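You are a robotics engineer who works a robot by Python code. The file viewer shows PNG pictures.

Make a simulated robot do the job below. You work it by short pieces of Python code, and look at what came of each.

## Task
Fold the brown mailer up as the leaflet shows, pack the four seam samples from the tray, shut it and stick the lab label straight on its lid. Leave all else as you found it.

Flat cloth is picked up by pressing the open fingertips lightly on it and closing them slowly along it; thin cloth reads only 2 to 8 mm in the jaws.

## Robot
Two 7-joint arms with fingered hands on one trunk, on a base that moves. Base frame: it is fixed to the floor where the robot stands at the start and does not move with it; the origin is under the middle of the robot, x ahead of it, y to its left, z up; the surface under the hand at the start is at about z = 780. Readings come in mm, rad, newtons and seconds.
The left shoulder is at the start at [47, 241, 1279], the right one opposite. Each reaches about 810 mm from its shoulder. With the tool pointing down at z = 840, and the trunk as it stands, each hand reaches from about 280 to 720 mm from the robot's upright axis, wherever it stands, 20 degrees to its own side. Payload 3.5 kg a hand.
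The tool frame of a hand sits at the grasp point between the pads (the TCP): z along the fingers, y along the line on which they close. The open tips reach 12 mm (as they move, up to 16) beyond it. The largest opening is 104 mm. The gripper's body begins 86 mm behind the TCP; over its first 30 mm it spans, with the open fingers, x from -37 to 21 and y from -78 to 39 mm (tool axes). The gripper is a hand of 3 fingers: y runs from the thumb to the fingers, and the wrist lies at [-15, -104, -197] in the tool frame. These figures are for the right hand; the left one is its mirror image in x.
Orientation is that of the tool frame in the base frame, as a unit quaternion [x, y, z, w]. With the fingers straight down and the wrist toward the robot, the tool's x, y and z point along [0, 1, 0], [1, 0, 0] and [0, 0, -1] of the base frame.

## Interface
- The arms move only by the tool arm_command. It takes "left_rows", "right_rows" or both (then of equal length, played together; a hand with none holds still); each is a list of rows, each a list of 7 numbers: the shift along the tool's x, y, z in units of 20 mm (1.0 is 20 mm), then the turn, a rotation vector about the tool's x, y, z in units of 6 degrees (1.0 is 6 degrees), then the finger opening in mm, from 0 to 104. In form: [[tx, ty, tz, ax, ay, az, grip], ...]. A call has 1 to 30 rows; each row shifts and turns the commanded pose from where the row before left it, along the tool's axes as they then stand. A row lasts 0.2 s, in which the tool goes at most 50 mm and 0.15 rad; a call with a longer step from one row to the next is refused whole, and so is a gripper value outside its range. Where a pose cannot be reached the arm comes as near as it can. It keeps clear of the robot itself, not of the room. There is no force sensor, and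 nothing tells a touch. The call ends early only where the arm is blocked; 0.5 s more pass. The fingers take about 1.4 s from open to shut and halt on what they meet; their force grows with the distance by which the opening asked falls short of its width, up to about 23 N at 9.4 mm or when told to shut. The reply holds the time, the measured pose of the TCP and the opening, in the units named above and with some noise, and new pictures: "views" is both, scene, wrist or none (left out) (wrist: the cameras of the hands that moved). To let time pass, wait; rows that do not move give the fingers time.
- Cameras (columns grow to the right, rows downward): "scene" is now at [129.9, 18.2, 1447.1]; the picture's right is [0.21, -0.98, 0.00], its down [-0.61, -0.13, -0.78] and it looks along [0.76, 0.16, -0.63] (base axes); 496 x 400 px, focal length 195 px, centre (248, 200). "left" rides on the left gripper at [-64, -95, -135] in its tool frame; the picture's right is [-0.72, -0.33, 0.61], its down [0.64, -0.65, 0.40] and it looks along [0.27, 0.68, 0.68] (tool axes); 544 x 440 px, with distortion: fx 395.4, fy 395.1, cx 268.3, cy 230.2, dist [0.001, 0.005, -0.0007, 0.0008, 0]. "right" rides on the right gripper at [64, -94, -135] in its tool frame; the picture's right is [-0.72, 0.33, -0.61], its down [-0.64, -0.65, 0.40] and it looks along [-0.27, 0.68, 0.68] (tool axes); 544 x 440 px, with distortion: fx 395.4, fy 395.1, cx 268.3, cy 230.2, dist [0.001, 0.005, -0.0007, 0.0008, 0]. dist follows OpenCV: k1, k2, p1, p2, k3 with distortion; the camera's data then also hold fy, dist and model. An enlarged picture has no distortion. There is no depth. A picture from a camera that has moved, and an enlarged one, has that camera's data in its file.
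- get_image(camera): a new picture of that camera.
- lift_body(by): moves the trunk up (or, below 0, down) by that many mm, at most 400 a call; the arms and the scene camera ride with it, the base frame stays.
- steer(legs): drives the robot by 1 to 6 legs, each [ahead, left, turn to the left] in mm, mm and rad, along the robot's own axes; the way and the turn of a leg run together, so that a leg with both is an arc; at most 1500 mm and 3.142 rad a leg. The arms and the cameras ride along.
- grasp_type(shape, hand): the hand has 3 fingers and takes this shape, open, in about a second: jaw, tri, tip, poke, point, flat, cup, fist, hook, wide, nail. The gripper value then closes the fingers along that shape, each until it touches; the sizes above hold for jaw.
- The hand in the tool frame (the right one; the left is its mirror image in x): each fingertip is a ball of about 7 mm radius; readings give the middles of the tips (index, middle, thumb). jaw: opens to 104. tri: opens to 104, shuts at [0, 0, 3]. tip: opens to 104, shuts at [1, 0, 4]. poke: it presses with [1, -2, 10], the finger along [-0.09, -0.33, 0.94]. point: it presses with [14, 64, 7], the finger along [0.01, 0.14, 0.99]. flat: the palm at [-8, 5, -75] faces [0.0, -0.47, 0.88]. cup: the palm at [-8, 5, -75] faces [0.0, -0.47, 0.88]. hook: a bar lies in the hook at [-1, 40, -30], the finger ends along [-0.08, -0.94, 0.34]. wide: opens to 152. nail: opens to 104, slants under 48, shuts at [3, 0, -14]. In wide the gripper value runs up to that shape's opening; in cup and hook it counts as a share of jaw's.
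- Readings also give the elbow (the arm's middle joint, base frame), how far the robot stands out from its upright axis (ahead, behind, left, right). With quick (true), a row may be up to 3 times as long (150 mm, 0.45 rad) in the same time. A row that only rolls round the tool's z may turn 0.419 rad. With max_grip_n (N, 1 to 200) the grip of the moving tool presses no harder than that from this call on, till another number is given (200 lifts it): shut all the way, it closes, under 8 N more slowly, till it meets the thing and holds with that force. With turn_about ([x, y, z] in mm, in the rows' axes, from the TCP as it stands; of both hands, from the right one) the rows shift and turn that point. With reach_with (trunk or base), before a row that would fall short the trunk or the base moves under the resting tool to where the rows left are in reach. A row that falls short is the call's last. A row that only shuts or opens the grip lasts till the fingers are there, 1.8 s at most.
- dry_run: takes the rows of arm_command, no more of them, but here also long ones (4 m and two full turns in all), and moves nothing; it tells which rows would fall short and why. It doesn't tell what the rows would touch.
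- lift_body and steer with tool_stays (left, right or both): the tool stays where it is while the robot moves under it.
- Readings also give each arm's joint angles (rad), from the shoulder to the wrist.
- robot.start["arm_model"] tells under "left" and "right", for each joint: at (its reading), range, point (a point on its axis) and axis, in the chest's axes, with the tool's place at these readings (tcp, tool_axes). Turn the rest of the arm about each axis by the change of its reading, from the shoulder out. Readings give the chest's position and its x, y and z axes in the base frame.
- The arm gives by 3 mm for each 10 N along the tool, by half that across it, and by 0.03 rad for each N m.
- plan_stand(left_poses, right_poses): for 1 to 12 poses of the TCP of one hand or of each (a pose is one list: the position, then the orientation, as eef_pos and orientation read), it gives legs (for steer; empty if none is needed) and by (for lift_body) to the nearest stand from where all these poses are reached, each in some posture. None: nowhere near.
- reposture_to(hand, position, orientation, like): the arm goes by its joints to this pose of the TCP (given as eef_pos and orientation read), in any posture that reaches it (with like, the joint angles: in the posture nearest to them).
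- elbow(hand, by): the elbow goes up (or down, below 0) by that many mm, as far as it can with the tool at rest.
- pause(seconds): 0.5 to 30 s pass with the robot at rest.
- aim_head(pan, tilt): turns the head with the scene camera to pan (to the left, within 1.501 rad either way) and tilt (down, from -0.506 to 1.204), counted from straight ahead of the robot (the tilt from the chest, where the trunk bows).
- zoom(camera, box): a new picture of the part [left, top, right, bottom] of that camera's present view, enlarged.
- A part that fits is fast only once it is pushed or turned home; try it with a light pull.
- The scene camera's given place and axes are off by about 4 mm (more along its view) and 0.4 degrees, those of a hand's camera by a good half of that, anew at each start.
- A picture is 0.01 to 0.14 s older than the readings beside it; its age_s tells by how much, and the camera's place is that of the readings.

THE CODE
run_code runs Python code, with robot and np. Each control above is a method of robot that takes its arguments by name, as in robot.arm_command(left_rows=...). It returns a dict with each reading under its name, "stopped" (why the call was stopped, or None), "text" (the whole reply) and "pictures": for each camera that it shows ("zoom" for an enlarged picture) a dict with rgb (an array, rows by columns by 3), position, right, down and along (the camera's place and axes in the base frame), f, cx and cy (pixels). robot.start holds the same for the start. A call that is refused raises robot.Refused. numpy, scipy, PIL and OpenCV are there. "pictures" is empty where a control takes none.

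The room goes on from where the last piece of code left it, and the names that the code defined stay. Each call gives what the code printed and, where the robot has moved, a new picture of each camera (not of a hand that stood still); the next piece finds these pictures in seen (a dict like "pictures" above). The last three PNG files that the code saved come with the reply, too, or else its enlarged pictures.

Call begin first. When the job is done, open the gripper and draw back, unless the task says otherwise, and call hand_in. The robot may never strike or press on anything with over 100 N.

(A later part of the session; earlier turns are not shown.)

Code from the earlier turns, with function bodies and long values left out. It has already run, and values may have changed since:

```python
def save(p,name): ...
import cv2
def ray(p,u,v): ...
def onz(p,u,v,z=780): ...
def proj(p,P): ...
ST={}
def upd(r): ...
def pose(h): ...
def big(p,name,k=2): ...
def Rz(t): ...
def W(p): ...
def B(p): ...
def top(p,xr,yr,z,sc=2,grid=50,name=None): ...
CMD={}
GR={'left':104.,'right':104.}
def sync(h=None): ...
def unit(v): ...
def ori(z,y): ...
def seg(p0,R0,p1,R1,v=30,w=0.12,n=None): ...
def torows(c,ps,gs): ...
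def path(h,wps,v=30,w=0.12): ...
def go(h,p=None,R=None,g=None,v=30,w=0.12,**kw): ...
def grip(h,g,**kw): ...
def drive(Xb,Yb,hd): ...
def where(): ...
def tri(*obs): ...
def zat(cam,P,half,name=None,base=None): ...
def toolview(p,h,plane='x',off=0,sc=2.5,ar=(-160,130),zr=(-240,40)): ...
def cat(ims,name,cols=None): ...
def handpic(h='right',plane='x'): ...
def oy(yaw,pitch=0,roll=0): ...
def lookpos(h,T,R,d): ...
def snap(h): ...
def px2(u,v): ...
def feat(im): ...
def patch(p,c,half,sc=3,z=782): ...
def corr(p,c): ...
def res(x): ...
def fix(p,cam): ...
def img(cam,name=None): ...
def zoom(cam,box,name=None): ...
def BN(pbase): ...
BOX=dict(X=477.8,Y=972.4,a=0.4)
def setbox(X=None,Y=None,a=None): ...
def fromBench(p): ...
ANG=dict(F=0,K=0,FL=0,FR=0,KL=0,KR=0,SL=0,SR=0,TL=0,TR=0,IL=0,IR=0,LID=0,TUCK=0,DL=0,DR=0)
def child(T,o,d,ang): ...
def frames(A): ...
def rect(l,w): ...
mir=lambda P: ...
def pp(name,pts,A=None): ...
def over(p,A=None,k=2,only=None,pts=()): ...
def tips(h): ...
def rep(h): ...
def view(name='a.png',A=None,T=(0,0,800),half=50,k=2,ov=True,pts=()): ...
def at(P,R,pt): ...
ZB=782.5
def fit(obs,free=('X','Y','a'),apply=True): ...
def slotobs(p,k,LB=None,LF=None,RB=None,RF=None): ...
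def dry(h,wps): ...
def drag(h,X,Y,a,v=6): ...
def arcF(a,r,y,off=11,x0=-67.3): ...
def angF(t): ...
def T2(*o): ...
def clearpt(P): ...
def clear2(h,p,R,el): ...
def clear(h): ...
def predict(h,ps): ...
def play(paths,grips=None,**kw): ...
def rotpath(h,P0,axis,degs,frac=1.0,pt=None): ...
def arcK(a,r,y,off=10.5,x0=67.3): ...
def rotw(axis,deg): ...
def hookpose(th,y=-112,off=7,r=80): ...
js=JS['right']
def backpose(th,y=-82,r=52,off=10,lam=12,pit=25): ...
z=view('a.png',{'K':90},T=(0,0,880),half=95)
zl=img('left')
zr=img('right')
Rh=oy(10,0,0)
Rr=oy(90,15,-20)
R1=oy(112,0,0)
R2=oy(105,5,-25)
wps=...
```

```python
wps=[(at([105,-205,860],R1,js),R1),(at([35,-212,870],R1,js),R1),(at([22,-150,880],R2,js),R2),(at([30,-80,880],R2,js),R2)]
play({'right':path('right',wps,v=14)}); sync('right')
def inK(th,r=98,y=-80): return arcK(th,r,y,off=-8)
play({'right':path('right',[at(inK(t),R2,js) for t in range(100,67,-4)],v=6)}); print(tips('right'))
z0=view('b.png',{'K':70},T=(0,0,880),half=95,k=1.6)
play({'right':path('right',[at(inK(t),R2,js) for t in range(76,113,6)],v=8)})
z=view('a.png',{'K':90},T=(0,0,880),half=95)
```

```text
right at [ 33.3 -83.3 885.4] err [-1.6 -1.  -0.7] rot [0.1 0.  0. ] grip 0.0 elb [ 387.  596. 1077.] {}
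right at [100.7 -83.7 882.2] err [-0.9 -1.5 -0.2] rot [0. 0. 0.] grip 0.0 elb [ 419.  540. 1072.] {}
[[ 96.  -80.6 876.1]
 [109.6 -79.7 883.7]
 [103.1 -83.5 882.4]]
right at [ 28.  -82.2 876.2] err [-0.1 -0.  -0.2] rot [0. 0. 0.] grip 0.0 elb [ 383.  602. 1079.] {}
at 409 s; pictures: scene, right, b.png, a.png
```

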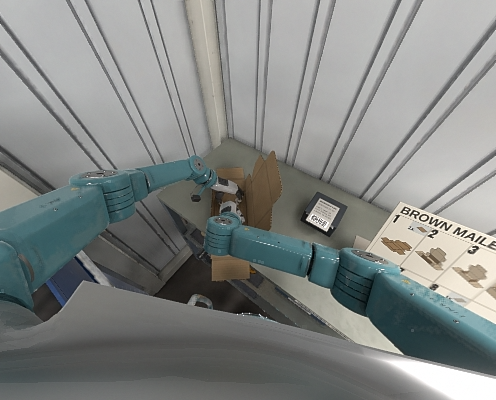

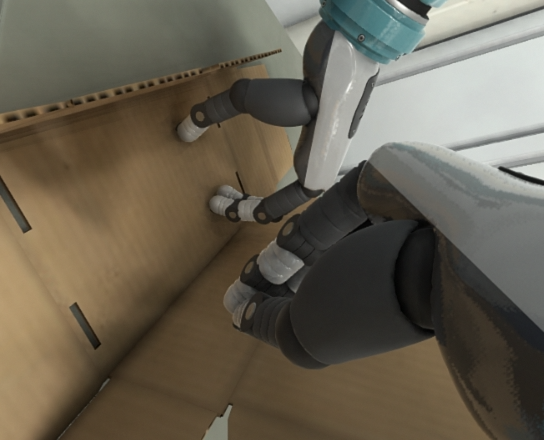

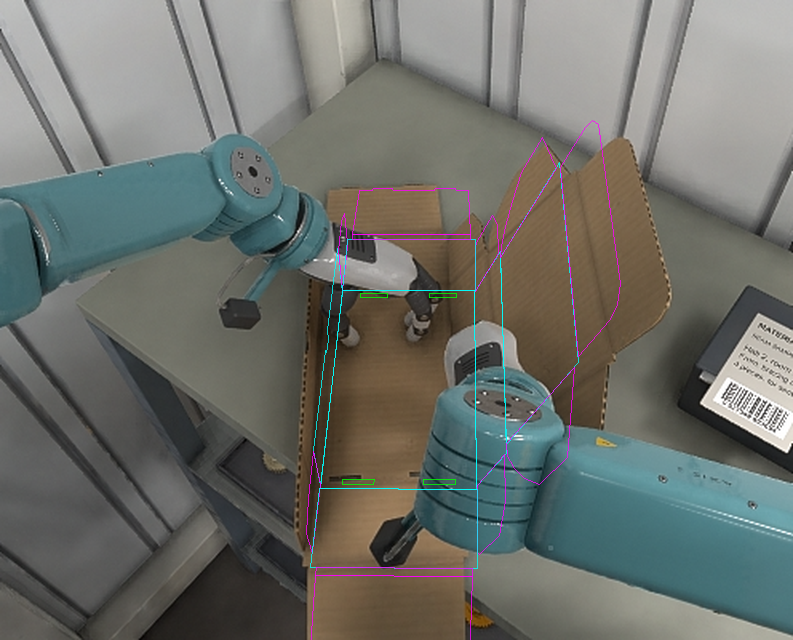

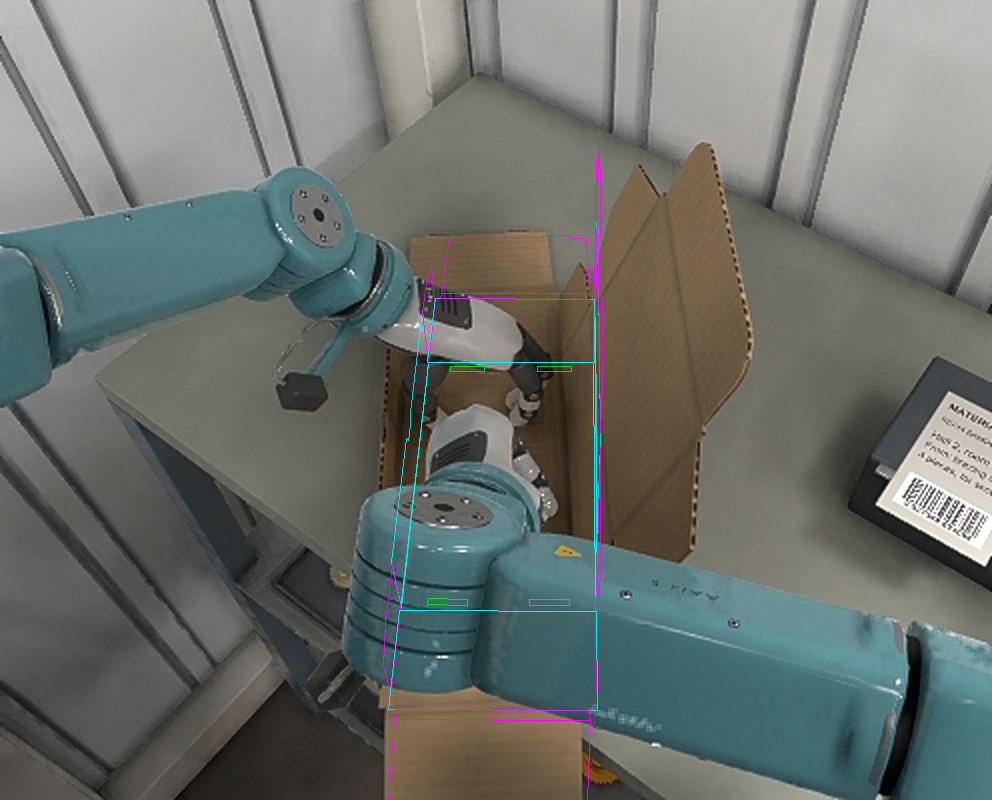

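```python
zr=img('right'); zl=img('left')
go('right',at([25,-150,895],R2,js),v=12,quiet=True)
go('right',at([35,-212,885],R1,js),R1,v=12,quiet=True)
go('right',at([150,-215,860],oy(112,10),js),oy(112,10),v=12)
z=view('a.png',T=(30,0,850),half=80,ov=False)
zr=img('right'); big(zr,'b.png')
```

```text
right at [ 157.5 -215.7  863. ] err [ 0.2  0.3 -0.4] rot [ 0.1 -0.2 -0.2] grip 0.0 elb [ 414.  345. 1073.] {}
at 416 s; pictures: scene, right, a.png, b.png
```

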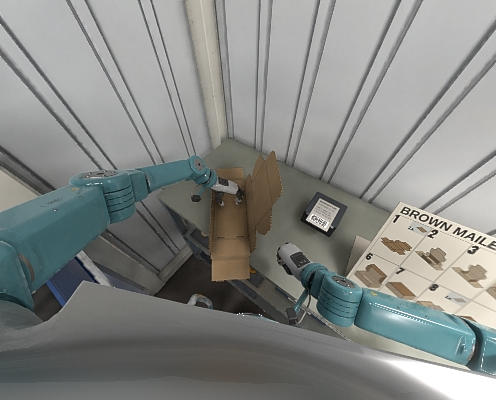

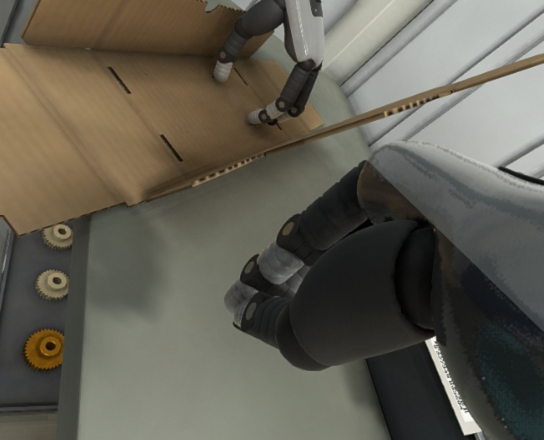

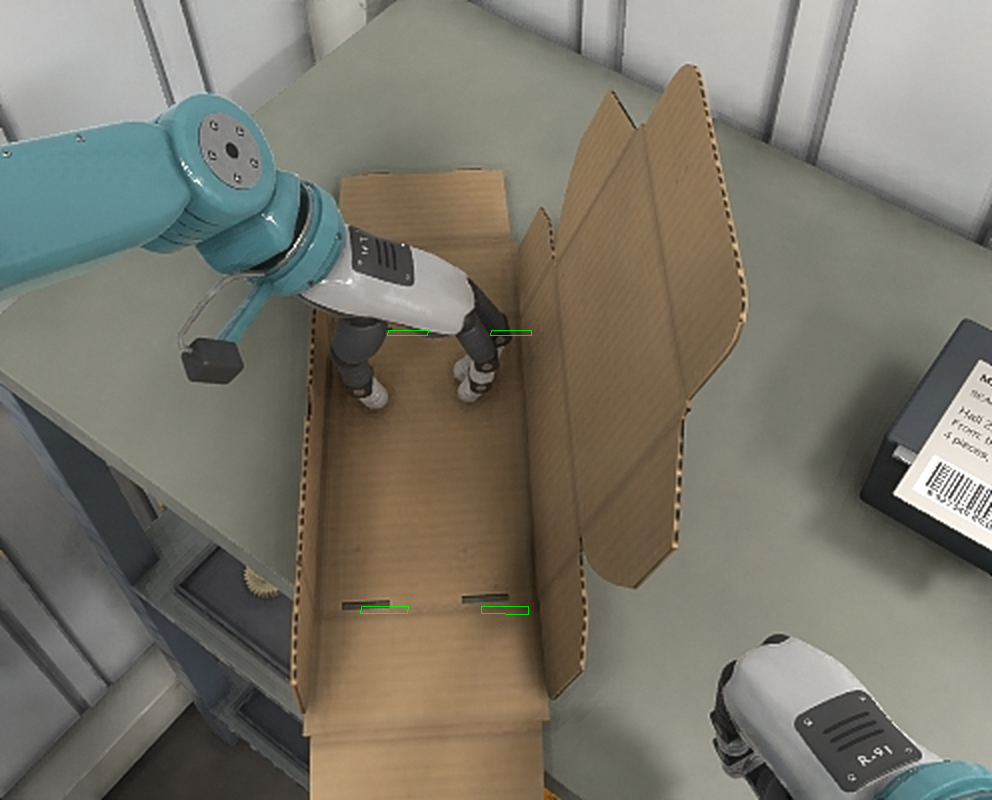

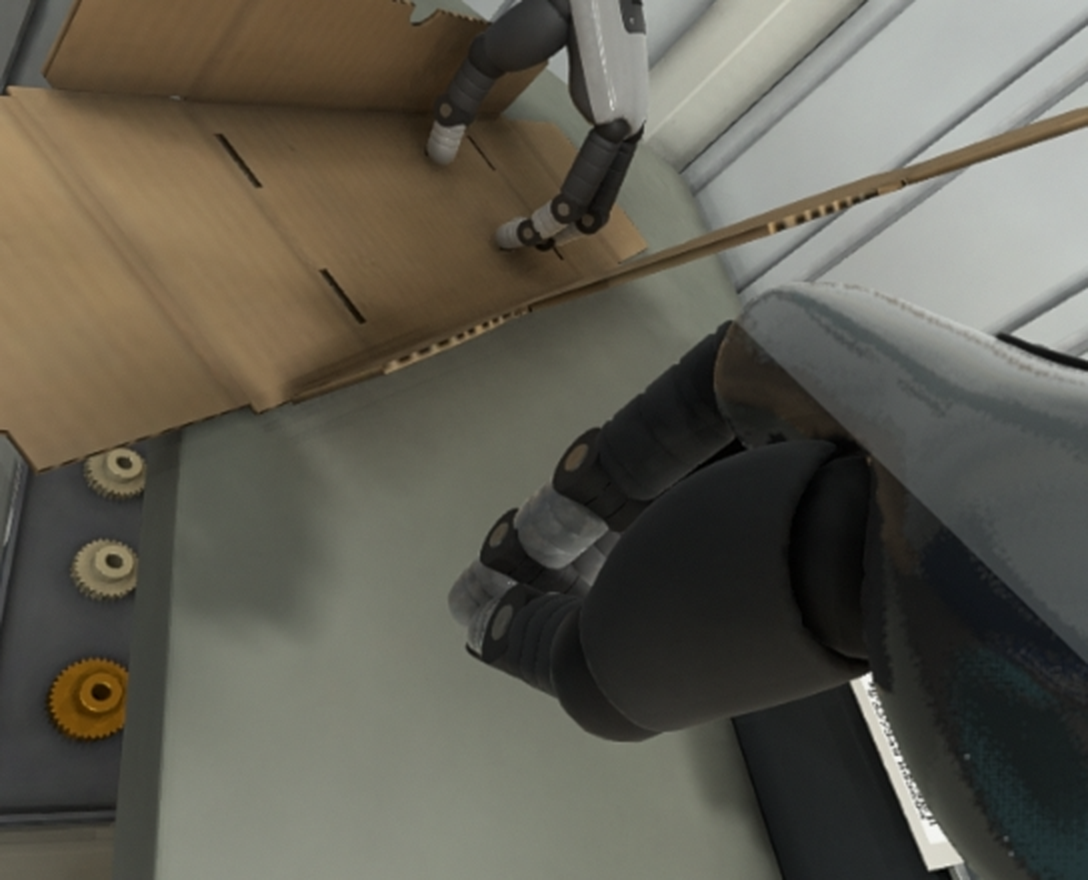

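```python
ANG.update(K=70,LID=0)
fit(slotobs(z,2,RF=(366,604),RB=(486,597))+slotobs(zr,2,RF=(238,160),RB=(342,296),LF=(482,153))+[(z,2,341,177,'IL',(66,61)),(z,2,503,170,'IL',(66,-61)),(z,2,612,92,'DL',(59,-103)),(z,2,673,546,'DR',(59,103)),(z,2,556,260,'LID',(0,100)),(z,2,582,542,'LID',(0,-100)),(zr,2,772,228,'DR',(59,103)),(zr,2,386,370,'KR',(62,50))],free=('X','Y','a','K','LID'))
k_=dict(ANG)
fit([(z0,1.6,544,146,'DL',(59,-103)),(z0,1.6,487,248,'LID',(0,100)),(z0,1.6,614,360,'LID',(129.5,-98))],free=('K','LID'),apply=False)
over(z).save('a.png'); print(tips('left'))
```

```text
{'X': np.float64(473.6), 'Y': np.float64(1012.4), 'a': np.float64(-49.9), 'K': np.float64(68.5), 'LID': np.float64(1.8)} res [-1.  2. -1.  1. -2. -2. -1. -1. -2. -2.  1. -0.  1. -0.  0. -7.  4.  2.  4.  3.  3. -2.  7. -4. -1. -4.]
{'K': np.float64(59.9), 'LID': np.float64(-5.2)} res [ 3. -5. -2.  3. -0. -0.]
[[ 29.3  43.1 791.6]
 [ 27.9  60.6 792.1]
 [-30.6  41.7 792.9]]
at 416 s; pictures: a.png
```

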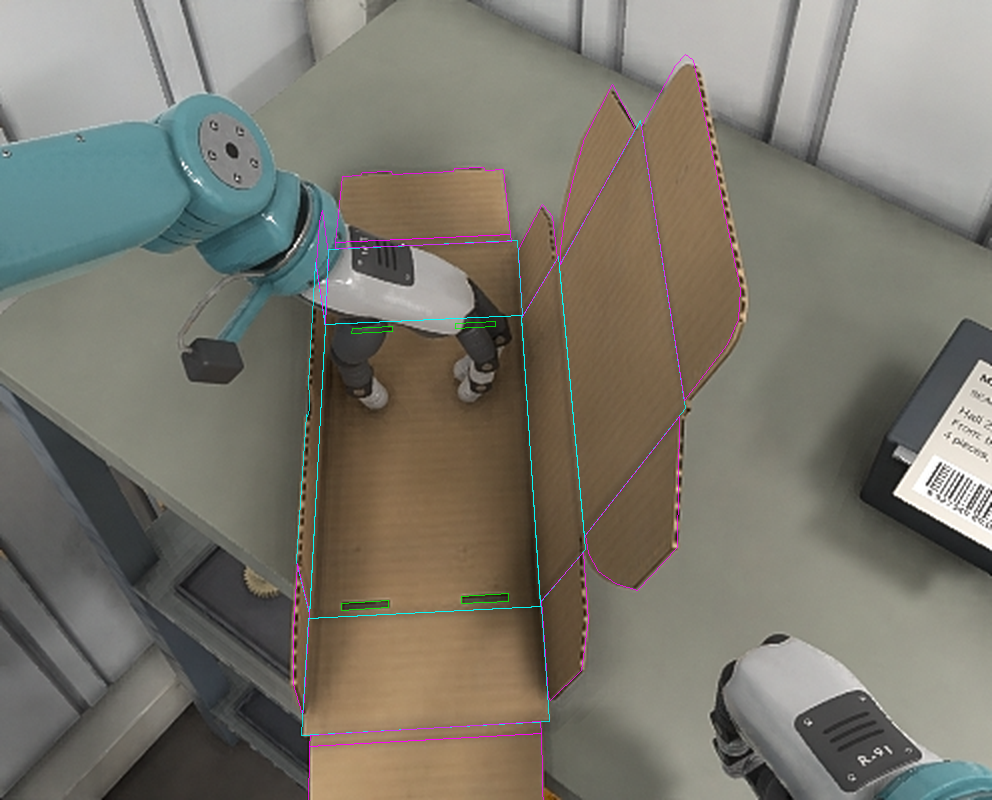

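```python
go('left',B(pose('left')[0])+[0,0,15],v=5,quiet=True); sync('left')
go('left',[-10,45,895],v=12,quiet=True)
go('left',[-115,0,895],oy(40,0,-10),g=104,v=15,quiet=True)
Rs=oy(92,0,-36)
go('left',[-115,-32,850],Rs,v=15); sync('left')
go('left',[-100,-32,800],v=8)
z=view('a.png',T=(0,0,850),half=80)
```

```text
left at [-114.2  -30.6  851.8] err [0.8 1.4 1.8] rot [-0.4  0.1  0.3] grip 97.0 elb [ -35. 1122. 1127.] {'cab': 44}
left at [-99.9 -31.6 798.4] err [ 0.1  0.4 -1.6] rot [-0.   0.  -0.2] grip 97.0 elb [ -21. 1100. 1092.] {'cab': 18}
at 426 s; pictures: scene, left, a.png
```

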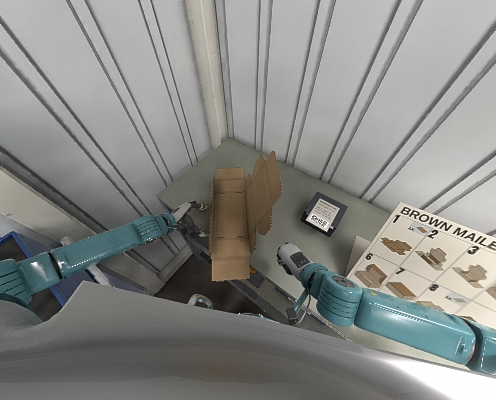

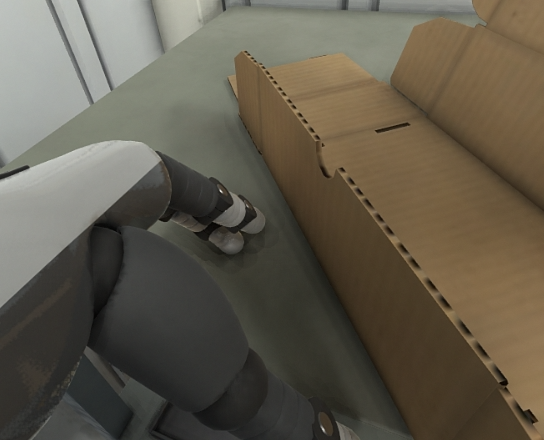

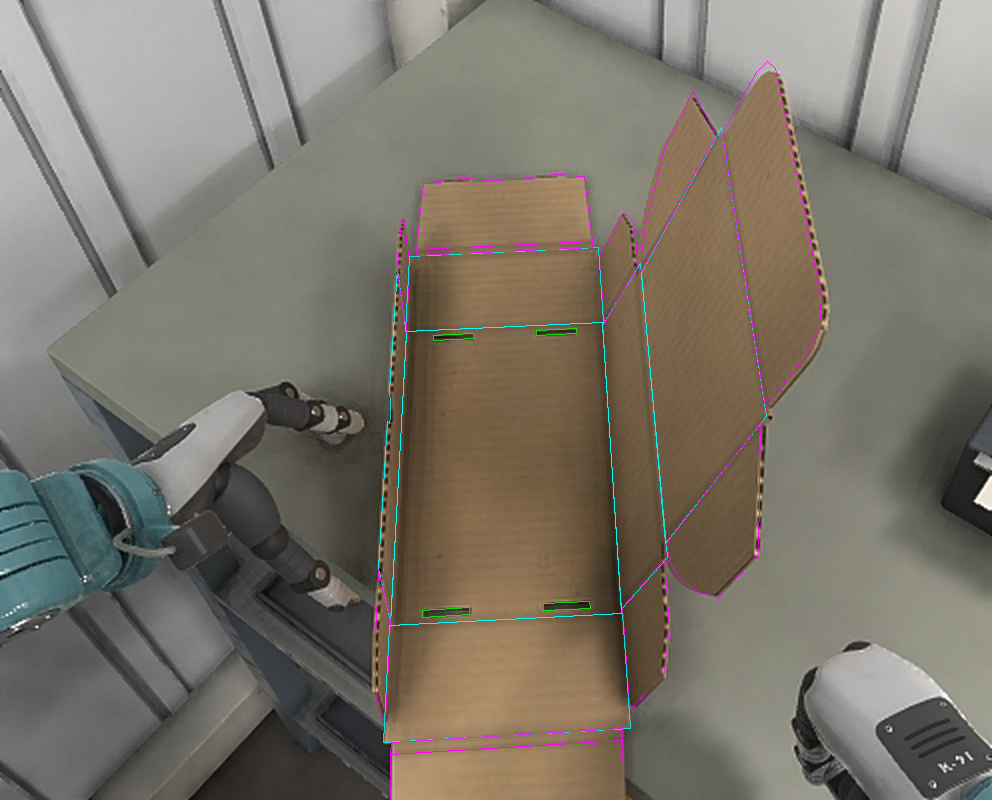

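```python
t=tips('left'); d=-76-max(t[0,0],t[2,0]); go('left',B(CMD['left'][0])+[d,0,790-t[:,2].min()],v=4); print(tips('left'))
w0=backpose(68,y=-205,off=24,r=54)
go('right',w0[0]+[0,0,10],w0[1],v=12); sync('right')
play({'right':path('right',[w0,backpose(68,y=-70,off=18,r=52)],v=10)})
play({'right':path('right',[backpose(t,r=50,y=-70) for t in list(range(70,131,5))+[132]],v=6)})
z0=view('b.png',{'K':125},T=(0,0,880),half=95,k=1.6)
play({'right':path('right',[backpose(t,r=50,y=-70) for t in range(124,75,-8)],v=8)},quiet=True)
go('right',at([125,-160,850],CMD['right'][1],js),v=10)
z=view('a.png',{'K':88},T=(0,0,850),half=80)
```

```text
left at [-80.6 -32.8 799.4] err [-0.3 -0.8 -1.8] rot [-0.   0.  -0.2] grip 97.0 elb [ -11. 1088. 1082.] {'cab': 15}
[[-76.4  25.7 800.3]
 [-89.6  25.7 789.8]
 [-77.8 -92.  799. ]]
right at [ 117.2 -209.3  830.9] err [ 0.8  0.2 -1. ] rot [-0.1  0.   0. ] grip 0.0 elb [ 290.  341. 1025.] {}
right at [108.9 -75.1 821.5] err [-1.2 -0.6 -0.8] rot [-0.2 -0.1  0. ] grip 0.0 elb [ 356.  439. 1020.] {}
right at [ 46.3 -77.1 829.6] err [-0.9 -2.6 -0.1] rot [ 0.1 -0.1  0.1] grip 0.0 elb [ 358.  555. 1040.] {}
right at [ 129.8 -166.2  851. ] err [-2.  -1.7  1.7] rot [ 0.3  0.  -0.1] grip 0.0 elb [ 374.  365. 1041.] {}
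at 445 s; pictures: scene, right, left, b.png, a.png
```

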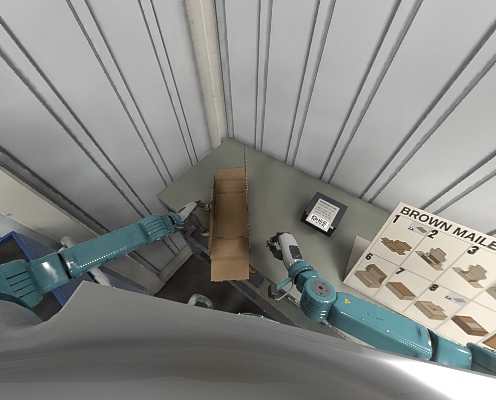

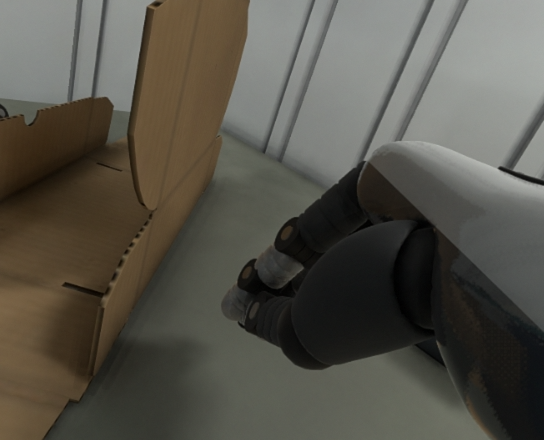

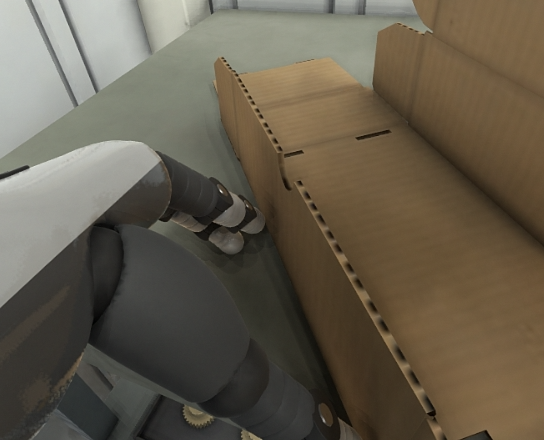

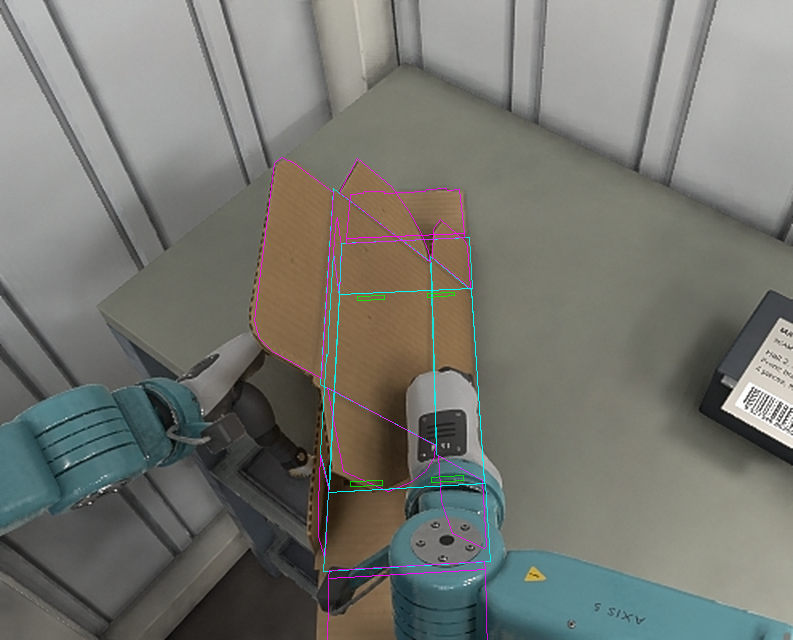

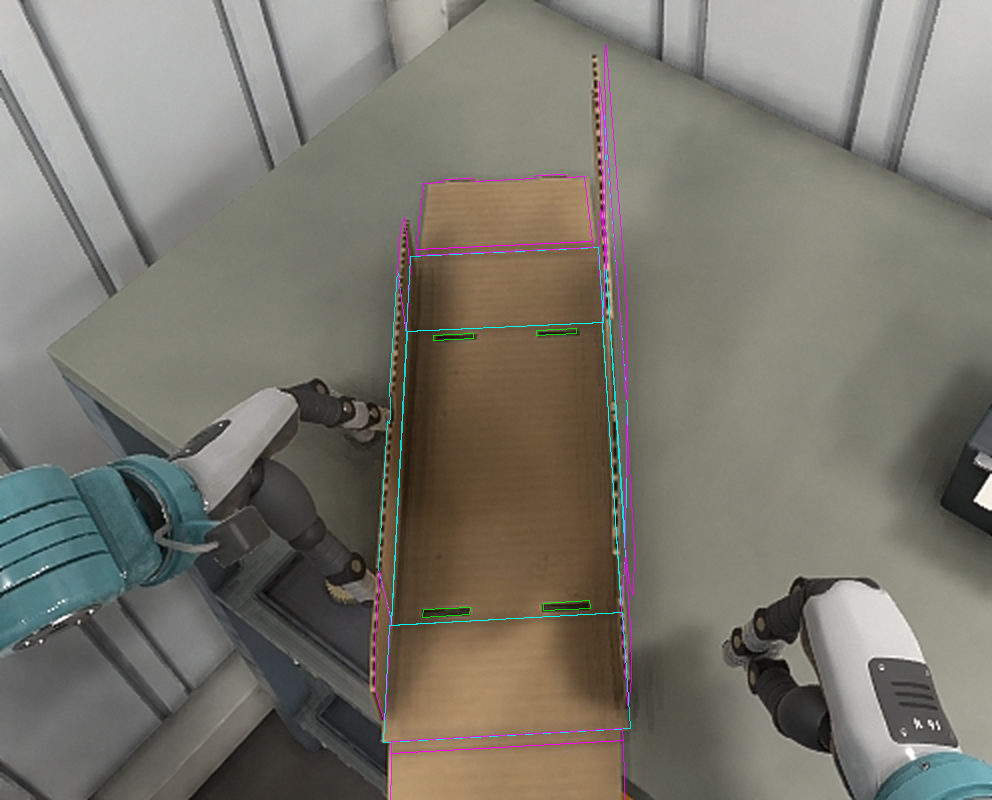

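```python
ANG.update(K=90,LID=0,F=92)
def ob(yaw,pitch=0,roll=0): return oy(yaw-BOX['a'],pitch,roll)   # bench yaw
go('right',fromBench([470,720,880]),ob(70,0),v=15)
go('left',B(CMD['left'][0])+[-15,0,5],v=5,quiet=True)
go('left',[-125,-10,895],oy(60,0,-15),v=15,quiet=True)
def carry(X,Y,a,yp=25,h='left',yaw=0,xw=-66.):
    go(h,[xw-8,yp,895],oy(yaw),g=44,v=15,quiet=True); sync(h)
    go(h,[xw-2,yp,865],v=10,quiet=True); go(h,[xw,yp,836],v=8,quiet=True); grip(h,0,quiet=True); print(tips(h)[:,0],ST[h+'_grip_width'])
    go(h,[xw,yp,839],v=4,quiet=True)
    drag(h,X,Y,a,v=6)
    go(h,[xw,yp,835.5],v=3,quiet=True); grip(h,40,quiet=True)
    go(h,[xw-4,yp,885],v=10)
carry(465,1005,-21)
z=view('a.png',T=(0,0,850),half=80)
```

```text
right at [ 220.6 -191.3  880.5] err [-0.6 -0.   0.5] rot [-0.   0.   0.1] grip 0.0 elb [ 507.  364. 1176.] {}
Traceback (most recent call last):
  File "code82", line 5, in <module>
    go('left',B(CMD['left'][0])+[-15,0,5],v=5,quiet=True)
    ~~^^^^^^^^^^^^^^^^^^^^^^^^^^^^^^^^^^^^^^^^^^^^^^^^^^^
  File "code8", line 50, in go
    return play({h:path(h,[(p,R)],v,w)},{h:g},**kw)
  File "code57", line 33, in play
    if bad: raise RuntimeError('CLEAR %s %s'%(h,bad))
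            ^^^^^^^^^^^^^^^^^^^^^^^^^^^^^^^^^^^^^^^^^
RuntimeError: CLEAR left {'cab': 11}
at 447 s; pictures: scene, right
```

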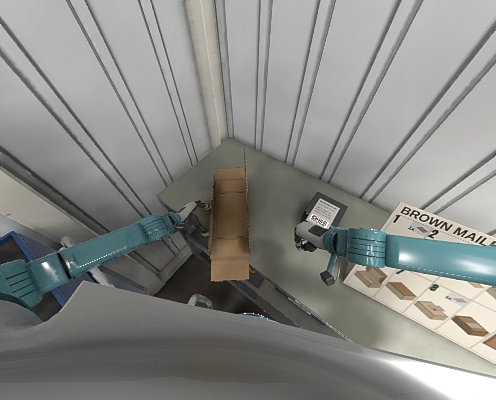

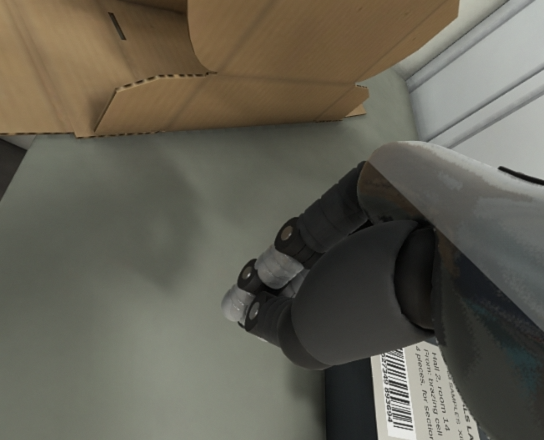

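```python
upd(robot.elbow(hand='left',by=40))
go('left',B(CMD['left'][0])+[-12,0,10],v=5,quiet=True)
go('left',[-115,-10,895],oy(60,0,-15),v=15,quiet=True)
def carry(X,Y,a,yp=25,h='left',yaw=0,xw=-66.):
    go(h,[xw-8,yp,895],oy(yaw),g=44,v=15,quiet=True); sync(h)
    go(h,[xw-2,yp,865],v=10,quiet=True); go(h,[xw,yp,836],v=8,quiet=True); grip(h,0,quiet=True); print(tips(h)[:,0],ST[h+'_grip_width'])
    go(h,[xw,yp,839],v=4,quiet=True)
    drag(h,X,Y,a,v=6)
    go(h,[xw,yp,835.5],v=3,quiet=True); grip(h,40,quiet=True)
    go(h,[xw-4,yp,885],v=10)
carry(465,1005,-21)
z=view('a.png',T=(0,0,850),half=80)
```

```text
[-61.7 -60.5 -73.5] 0.1
left at [-65.7  25.3 838.3] err [ 0.3  0.3 -0.7] rot [-0.1  0.1  0.2] grip 0.0 elb [ 162. 1156. 1260.] {}
left at [-69.9  26.7 884.7] err [ 0.1  1.7 -0.3] rot [ 0.   0.1 -0.3] grip 39.8 elb [ 156. 1164. 1303.] {}
at 466 s; pictures: scene, left, a.png
```

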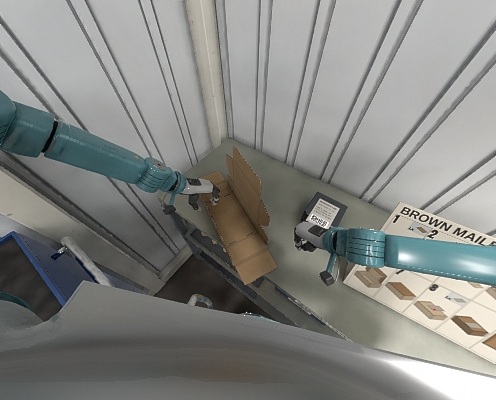

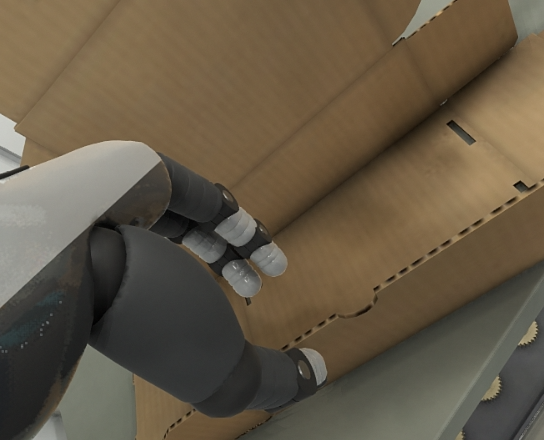

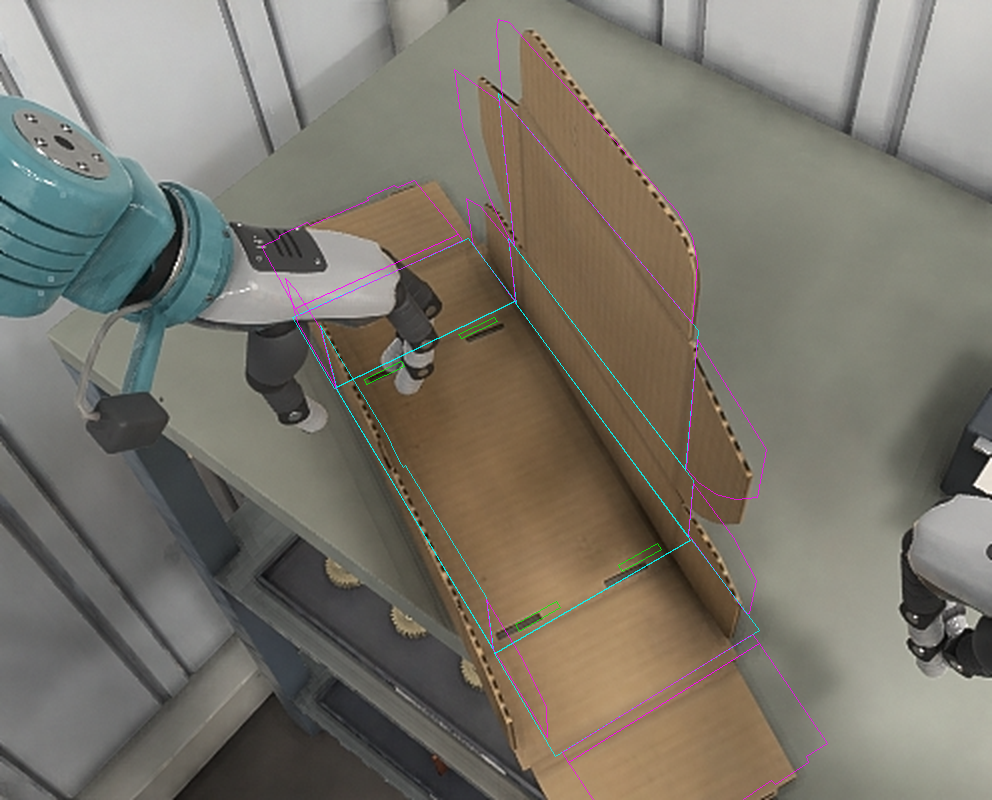

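```python
def autofit(z,rng=30,ar=12,apply=True):
    sc=2; im=top(z,(-120,120),(-160,160),ZB-0.5,sc=sc).astype(np.float32); g=np.log(im[...,0]+im[...,1]*0.5+10)
    best=(-1e9,)
    def score(da):
        M=cv2.getRotationMatrix2D((160*sc,120*sc),-da,1); G=cv2.warpAffine(g,M,g.shape[::-1],borderMode=cv2.BORDER_REPLICATE)
        c=cv2.blur(G,(5,1)); sh=lambda A,dv,du: np.roll(A,(dv,du),(0,1))
        d=np.clip(np.minimum(sh(c,0,10),sh(c,0,-10))-c,-0.1,0.35); S=cv2.blur(d,(1,54))-0.5*(np.clip(sh(cv2.blur(d,(1,10)),34,0),0,1)+np.clip(sh(cv2.blur(d,(1,10)),-34,0),0,1))*0.3
        parts=[S[(120*sc-int(round(sx*35.25*sc)))-rng*sc:(120*sc-int(round(sx*35.25*sc)))+rng*sc+1,(160*sc-sy*204)-rng*sc:(160*sc-sy*204)+rng*sc+1] for sx in(1,-1) for sy in(1,-1)]
        T=sum(parts); v,u=np.unravel_index(T.argmax(),T.shape); return (T.max(),da,rng-v/sc,rng-u/sc,[round(float(q[v,u]),2) for q in parts])
    best=max(score(a) for a in np.arange(-ar,ar+.1,1.0)); best=max(score(a) for a in best[1]+np.arange(-1,1.01,0.2))
    _,da,dx,dy,parts=best; o=BN(W(Rz(np.radians(da))@np.array([dx,dy,0])))
    print('autofit d',round(dx,1),round(dy,1),round(da,1),parts,end=' ')
    if apply: setbox(o[0],o[1],BOX['a']+da)
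    print({k:round(v,1) for k,v in BOX.items()})
autofit(z)
Rh=oy(-55,0,0)
go('left',[-5,35,895],oy(-30),g=104,v=15,quiet=True)
go('left',[-3,35,870],Rh,v=15,quiet=True); sync('left')
go('left',[-3,35,802],v=10,quiet=True); go('left',[-3,35,790],v=3); print(tips('left'))
upd(robot.grasp_type(shape='point',hand='right')); GR['right']=0.; print(ST['right_fingertips']); PT_={'right':np.array(ST['right_fingertips'][0])}
z=view(None,T=(0,0,850),half=80); autofit(z,rng=10,ar=3); over(z).save('a.png')
```

```text
autofit d -5.5 -2.0 -4.2 [0.35, 0.35, 0.19, 0.35] {'X': 459.2, 'Y': 1005.5, 'a': -25.2}
Traceback (most recent call last):
  File "code84", line 20, in <module>
    go('left',[-3,35,802],v=10,quiet=True); go('left',[-3,35,790],v=3); print(tips('left'))
    ~~^^^^^^^^^^^^^^^^^^^^^^^^^^^^^^^^^^^^
  File "code8", line 50, in go
    return play({h:path(h,[(p,R)],v,w)},{h:g},**kw)
  File "code57", line 34, in play
    return _play(paths,grips,**kw)
  File "code26", line 14, in play
    if 'fall short' in t: raise RuntimeError('DRY: '+t[:600])
                          ^^^^^^^^^^^^^^^^^^^^^^^^^^^^^^^^^^^
RuntimeError: DRY: left hand would fall short: row 7 (row 7: the arm is stretched; short by 10.0 mm and 0.0 rad; the last pose is in reach with the trunk moved by -100.0 mm; with reach_with the robot looks for a place from which the rows are in reach)
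left fingertips at the last pose, as now bent (base frame): [[982.0, 471.0, 799.0], [996.0, 462.0, 798.0], [1043.0, 571.0, 801.0]]
at 471 s; pictures: scene, left
```

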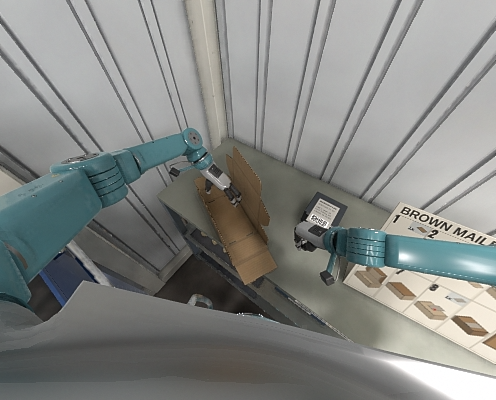

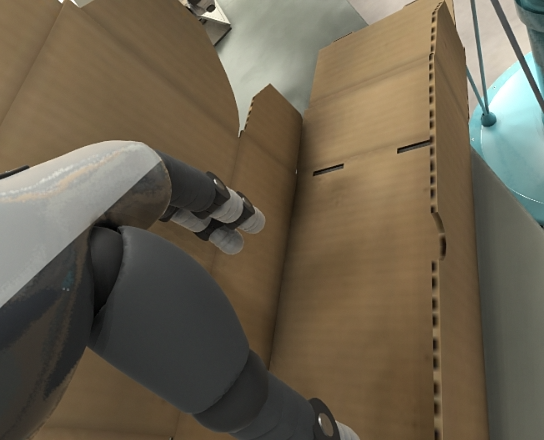

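```python
def trunk(by):
    r=upd(robot.lift_body(by=by,tool_stays='both')); rep('left'); rep('right'); where()
trunk(-55); sync()
go('left',[-3,35,802],v=10,quiet=True); go('left',[-3,35,790],v=3); print(tips('left'))
upd(robot.grasp_type(shape='point',hand='right')); GR['right']=0.; print(ST['right_fingertips']); PT_={'right':np.array(ST['right_fingertips'][0])}
z=view(None,T=(0,0,850),half=80); autofit(z,rng=10,ar=3); over(z).save('a.png')
```

```text
left at [ -3.3  37.1 871.2] err [-0.3  0.6  0.4] rot [ 0.3 -0.1  0.1] grip 93.5 elb [ 197. 1126. 1136.] {}
right at [ 130.9 -253.   882.2] err [-0.5  0.8  2.2] rot [-0.   0.   0.1] grip 0.0 elb [ 523.  360. 1148.] {}
robot (bench) [100.6 645.6   0. ] 25.5511538300434 chest [516.5, 437.8, 1246.4]
left at [ -2.7  34.1 792.6] err [ 0.3 -0.9  2.6] rot [-0.8  0.2 -0.1] grip 92.8 elb [ 215. 1092. 1100.] {}
[[ 25.3 -17.  789.9]
 [ 40.3  -8.1 790.2]
 [-37.3  82.8 791.4]]
[[14.3, 67.4, -0.7], [-10.0, -7.9, -54.4], [18.5, 32.2, -26.8]]
autofit d 0.5 -1.0 -0.2 [-0.01, 0.35, 0.03, 0.34] {'X': 459.2, 'Y': 1004.4, 'a': -25.4}
at 480 s; pictures: scene, left, a.png
```

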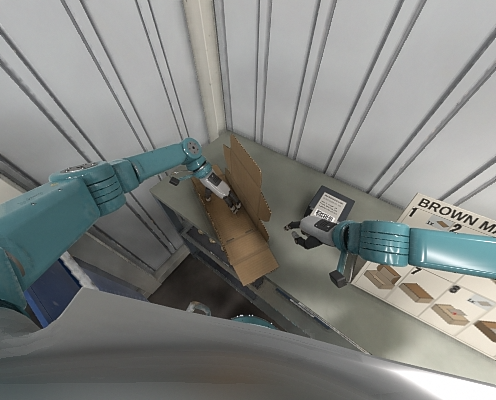

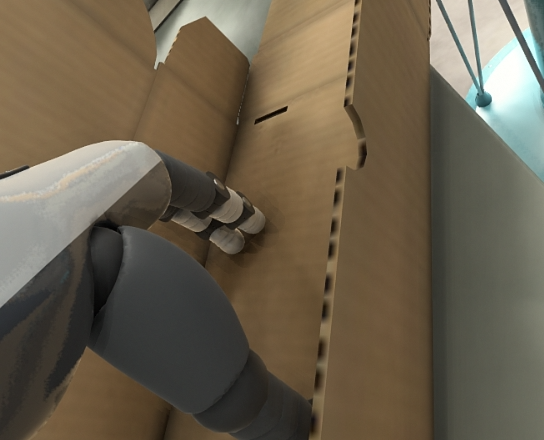

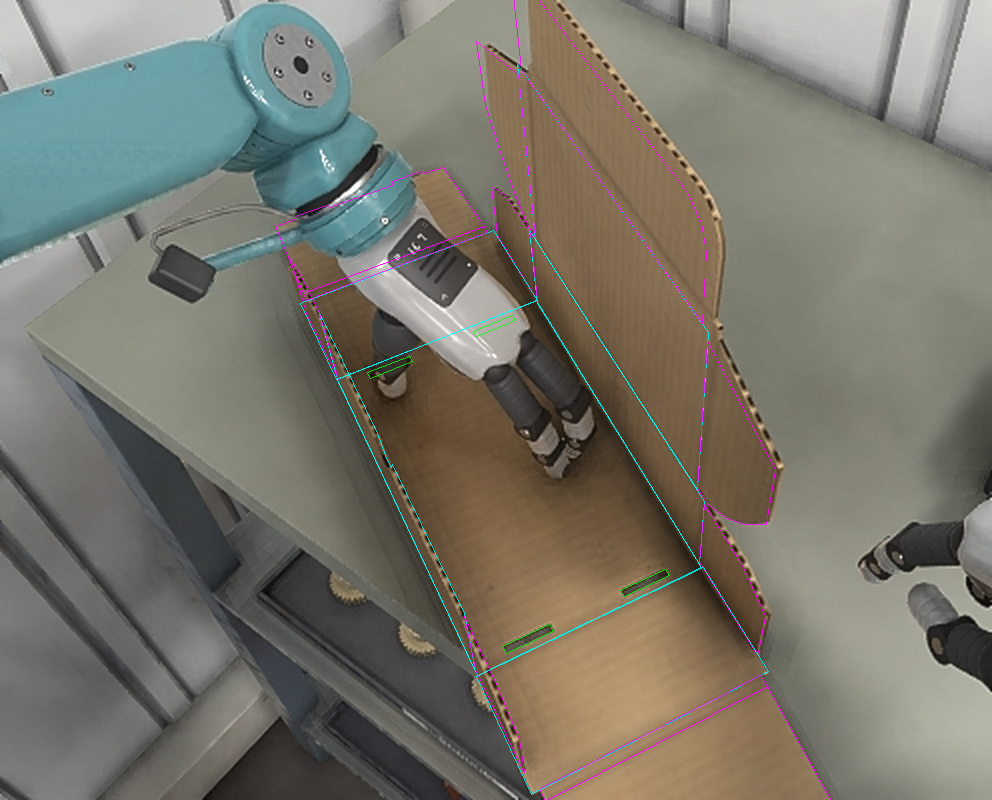

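```python
pt=PT_['right']
def earpt(sx,sy,th,r=48,off=10,z=808):
    "sx: +1 back ear, -1 front ear; sy: +1 left, -1 right"
    a=np.radians(th); return np.array([sx*(66-r*np.sin(a)+off*np.cos(a)),sy*(105.5+r*np.cos(a)+off*np.sin(a)),z])
def kr(th,**k):
    f=np.clip(th/90,0,1); Q=oy(95-10*f,5,-10*f); return (at(earpt(1,-1,th,**k),Q,pt),Q)
w0=kr(0,off=26)
go('right',w0[0]+[10,-20,25],w0[1],v=12); sync('right')
play({'right':path('right',[w0]+[kr(t) for t in range(0,143,7)]+[kr(143)],v=7,w=0.08)}); print(tips('right')[0],earpt(1,-1,143))
z0=view('b.png',{'KR':138},T=(20,-90,820),half=55,k=1.6)
play({'right':path('right',[kr(t) for t in range(135,70,-9)]+[kr(70,off=25)],v=8,w=0.08)},quiet=True)
z=view('a.png',{'KR':90},T=(20,-90,820),half=55,k=1.6)
```

```text
right at [ 122.5 -240.3  823.3] err [ 0.4 -1.2 -3.1] rot [ 0.5 -0.1  0.1] grip 96.0 elb [ 506.  363. 1104.] {}
right at [  36.5 -138.9  805.8] err [-1.9  2.5  1.8] rot [-0.4  0.3  0.1] grip 0.1 elb [ 468.  511. 1042.] {}
[ 28.1 -75.9 809.4] [ 29.1 -73.2 808. ]
at 494 s; pictures: scene, right, b.png, a.png
```

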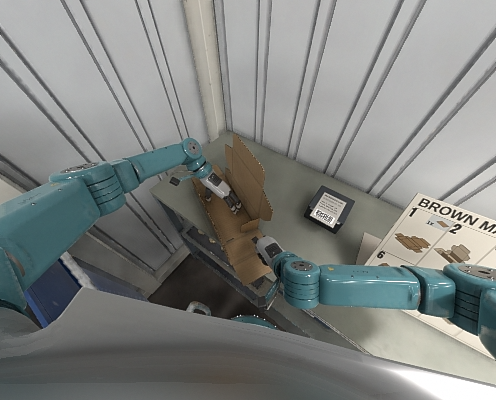

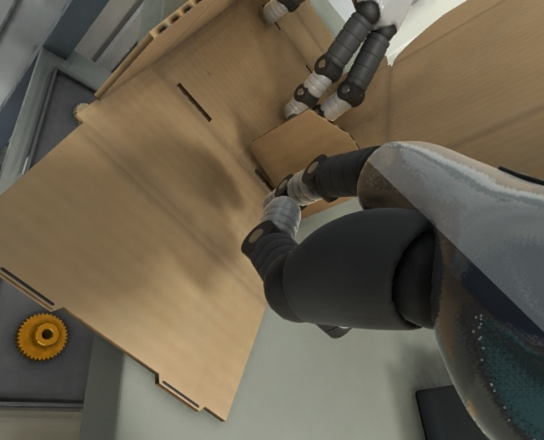

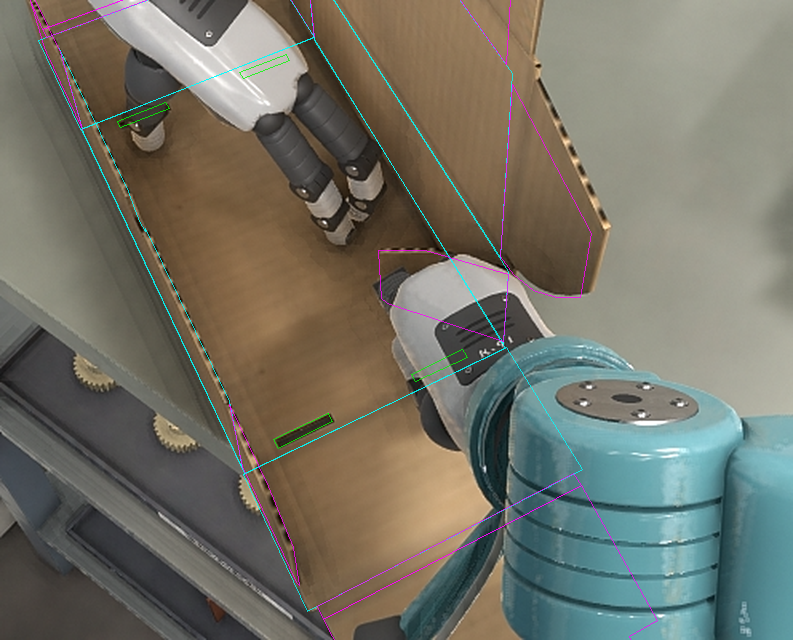

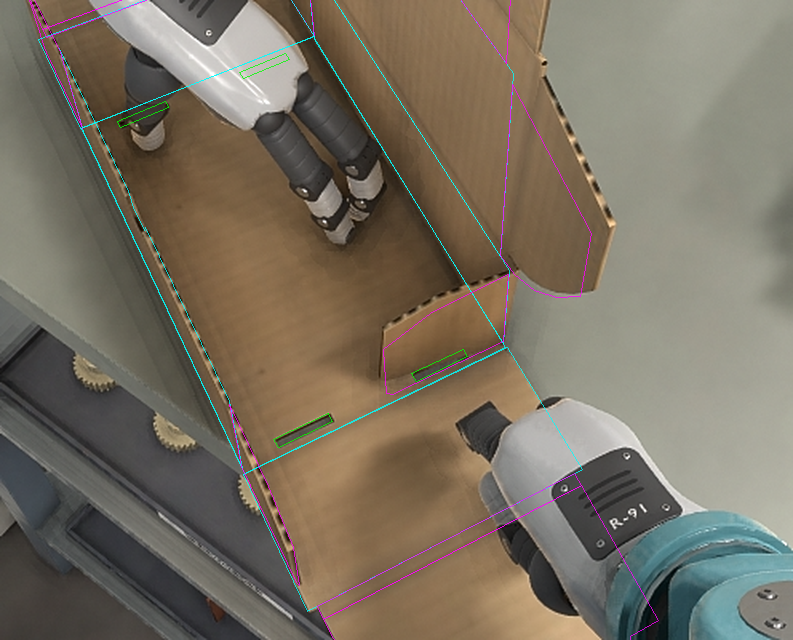

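```python
ANG.update(KR=98,K=87)
def fr(th,**k):
    f=np.clip(th/90,0,1); Q=oy(100-5*f,3,0); return (at(earpt(-1,-1,th,**k),Q,pt),Q)
w0=fr(0,off=24)
wps=[(at([20,-190,870],w0[1],pt),w0[1]),(at([-88,-165,868],w0[1],pt),w0[1]),w0]
dry('right',wps+[fr(60),fr(130)])
play({'right':path('right',wps,v=12)}); sync('right')
play({'right':path('right',[fr(t) for t in range(0,131,7)]+[fr(132)],v=7,w=0.08)}); print(tips('right')[0],earpt(-1,-1,132))
z0=view('b.png',{'FR':128},T=(0,-90,820),half=55,k=1.6)
play({'right':path('right',[fr(t) for t in range(125,70,-9)]+[fr(70,off=25)],v=8,w=0.08)},quiet=True)
go('right',at([20,-200,850],CMD['right'][1],pt),v=12)
z=view('a.png',{'FR':90},T=(0,-90,820),half=55,k=1.6)
```

```text
right hand would fall short: row 2, 3 (row 2: the arm would meet the robot's body; short by 80.0 mm and 0.0 rad; another posture of the arm reaches the last pose; with reach_with the robot looks for a place from which the rows are in reach)
Traceback (most recent call last):
  File "code87", line 8, in <module>
    play({'right':path('right',wps,v=12)}); sync('right')
    ~~~~^^^^^^^^^^^^^^^^^^^^^^^^^^^^^^^^^^
  File "code57", line 34, in play
    return _play(paths,grips,**kw)
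  File "code26", line 14, in play
    if 'fall short' in t: raise RuntimeError('DRY: '+t[:600])
                          ^^^^^^^^^^^^^^^^^^^^^^^^^^^^^^^^^^^
RuntimeError: DRY: right hand would fall short: row 11, 12, 13, 14, 15, 16, 17 (row 11: the arm would meet the robot's body; short by 11.0 mm and 0.0 rad; another posture of the arm reaches the last pose; with reach_with the robot looks for a place from which the rows are in reach)
right fingertips at the last pose, as now bent (base frame): [[803.0, 510.0, 810.0], [759.0, 449.0, 862.0], [774.0, 495.0, 835.0]]
at 496 s; pictures: scene
```

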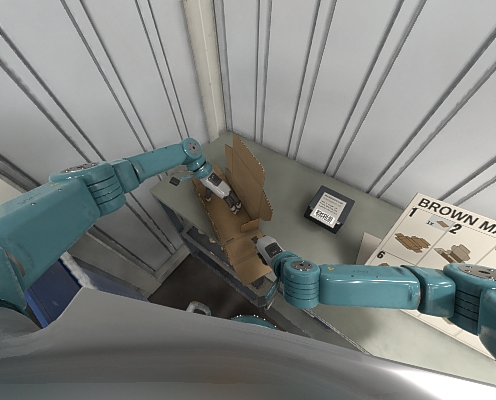

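```python
for yaw,pit in ((115,-5),(125,-5),(135,-5),(120,-12),(130,-12)):
    def fr(th,**k):
        f=np.clip(th/90,0,1); Q=oy(yaw-(yaw-105)*f,pit,0); return (at(earpt(-1,-1,th,z=818,**k),Q,pt),Q)
    w0=fr(0,off=22); print(yaw,pit,end=' ')
    dry('right',[(at([20,-175,862],w0[1],pt),w0[1]),(at([-88,-154,862],w0[1],pt),w0[1]),w0,fr(30),fr(60),fr(130)])
```

```text
115 -5 every row is in reach
125 -5 every row is in reach
135 -5 every row is in reach
120 -12 every row is in reach
130 -12 every row is in reach
at 498 s; pictures: scene
```

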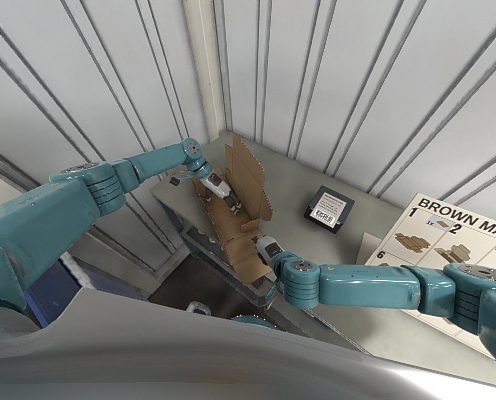

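```python
def fr(th,**k):
    f=np.clip(th/90,0,1); Q=oy(115-12*f,-3,0); return (at(earpt(-1,-1,th,z=814,**k),Q,pt),Q)
w0=fr(0,off=22)
wps=[(at([15,-180,864],w0[1],pt),w0[1]),(at([-88,-154,864],w0[1],pt),w0[1]),w0]
play({'right':path('right',wps,v=12)}); sync('right')
play({'right':path('right',[fr(t) for t in range(0,131,7)]+[fr(132)],v=7,w=0.08)}); print(tips('right')[0],earpt(-1,-1,132))
z0=view('b.png',{'FR':128},T=(0,-90,820),half=55,k=1.6)
play({'right':path('right',[fr(t) for t in range(125,70,-9)]+[fr(70,off=25)],v=8,w=0.08)},quiet=True)
go('right',at([30,-185,850],CMD['right'][1],pt),v=12)
z=view('a.png',{'FR':90},T=(0,-90,820),half=55,k=1.6)
```

```text
right at [ -48.  -208.6  818.3] err [-1.5 -0.1  1.5] rot [-0.5  0.1 -0.4] grip 95.9 elb [ 499.  515. 1073.] {}
right at [   6.3 -144.4  818. ] err [ 0.9 -1.2  1.2] rot [0.1 0.1 0.2] grip 95.9 elb [ 501.  524. 1082.] {}
[-21.5 -86.7 814.8] [-23.6 -80.8 808. ]
right at [  63.  -248.1  854.9] err [ 1.  -2.2  2.1] rot [-0.1 -0.2  0.4] grip 95.9 elb [ 525.  411. 1117.] {}
at 514 s; pictures: scene, right, b.png, a.png
```

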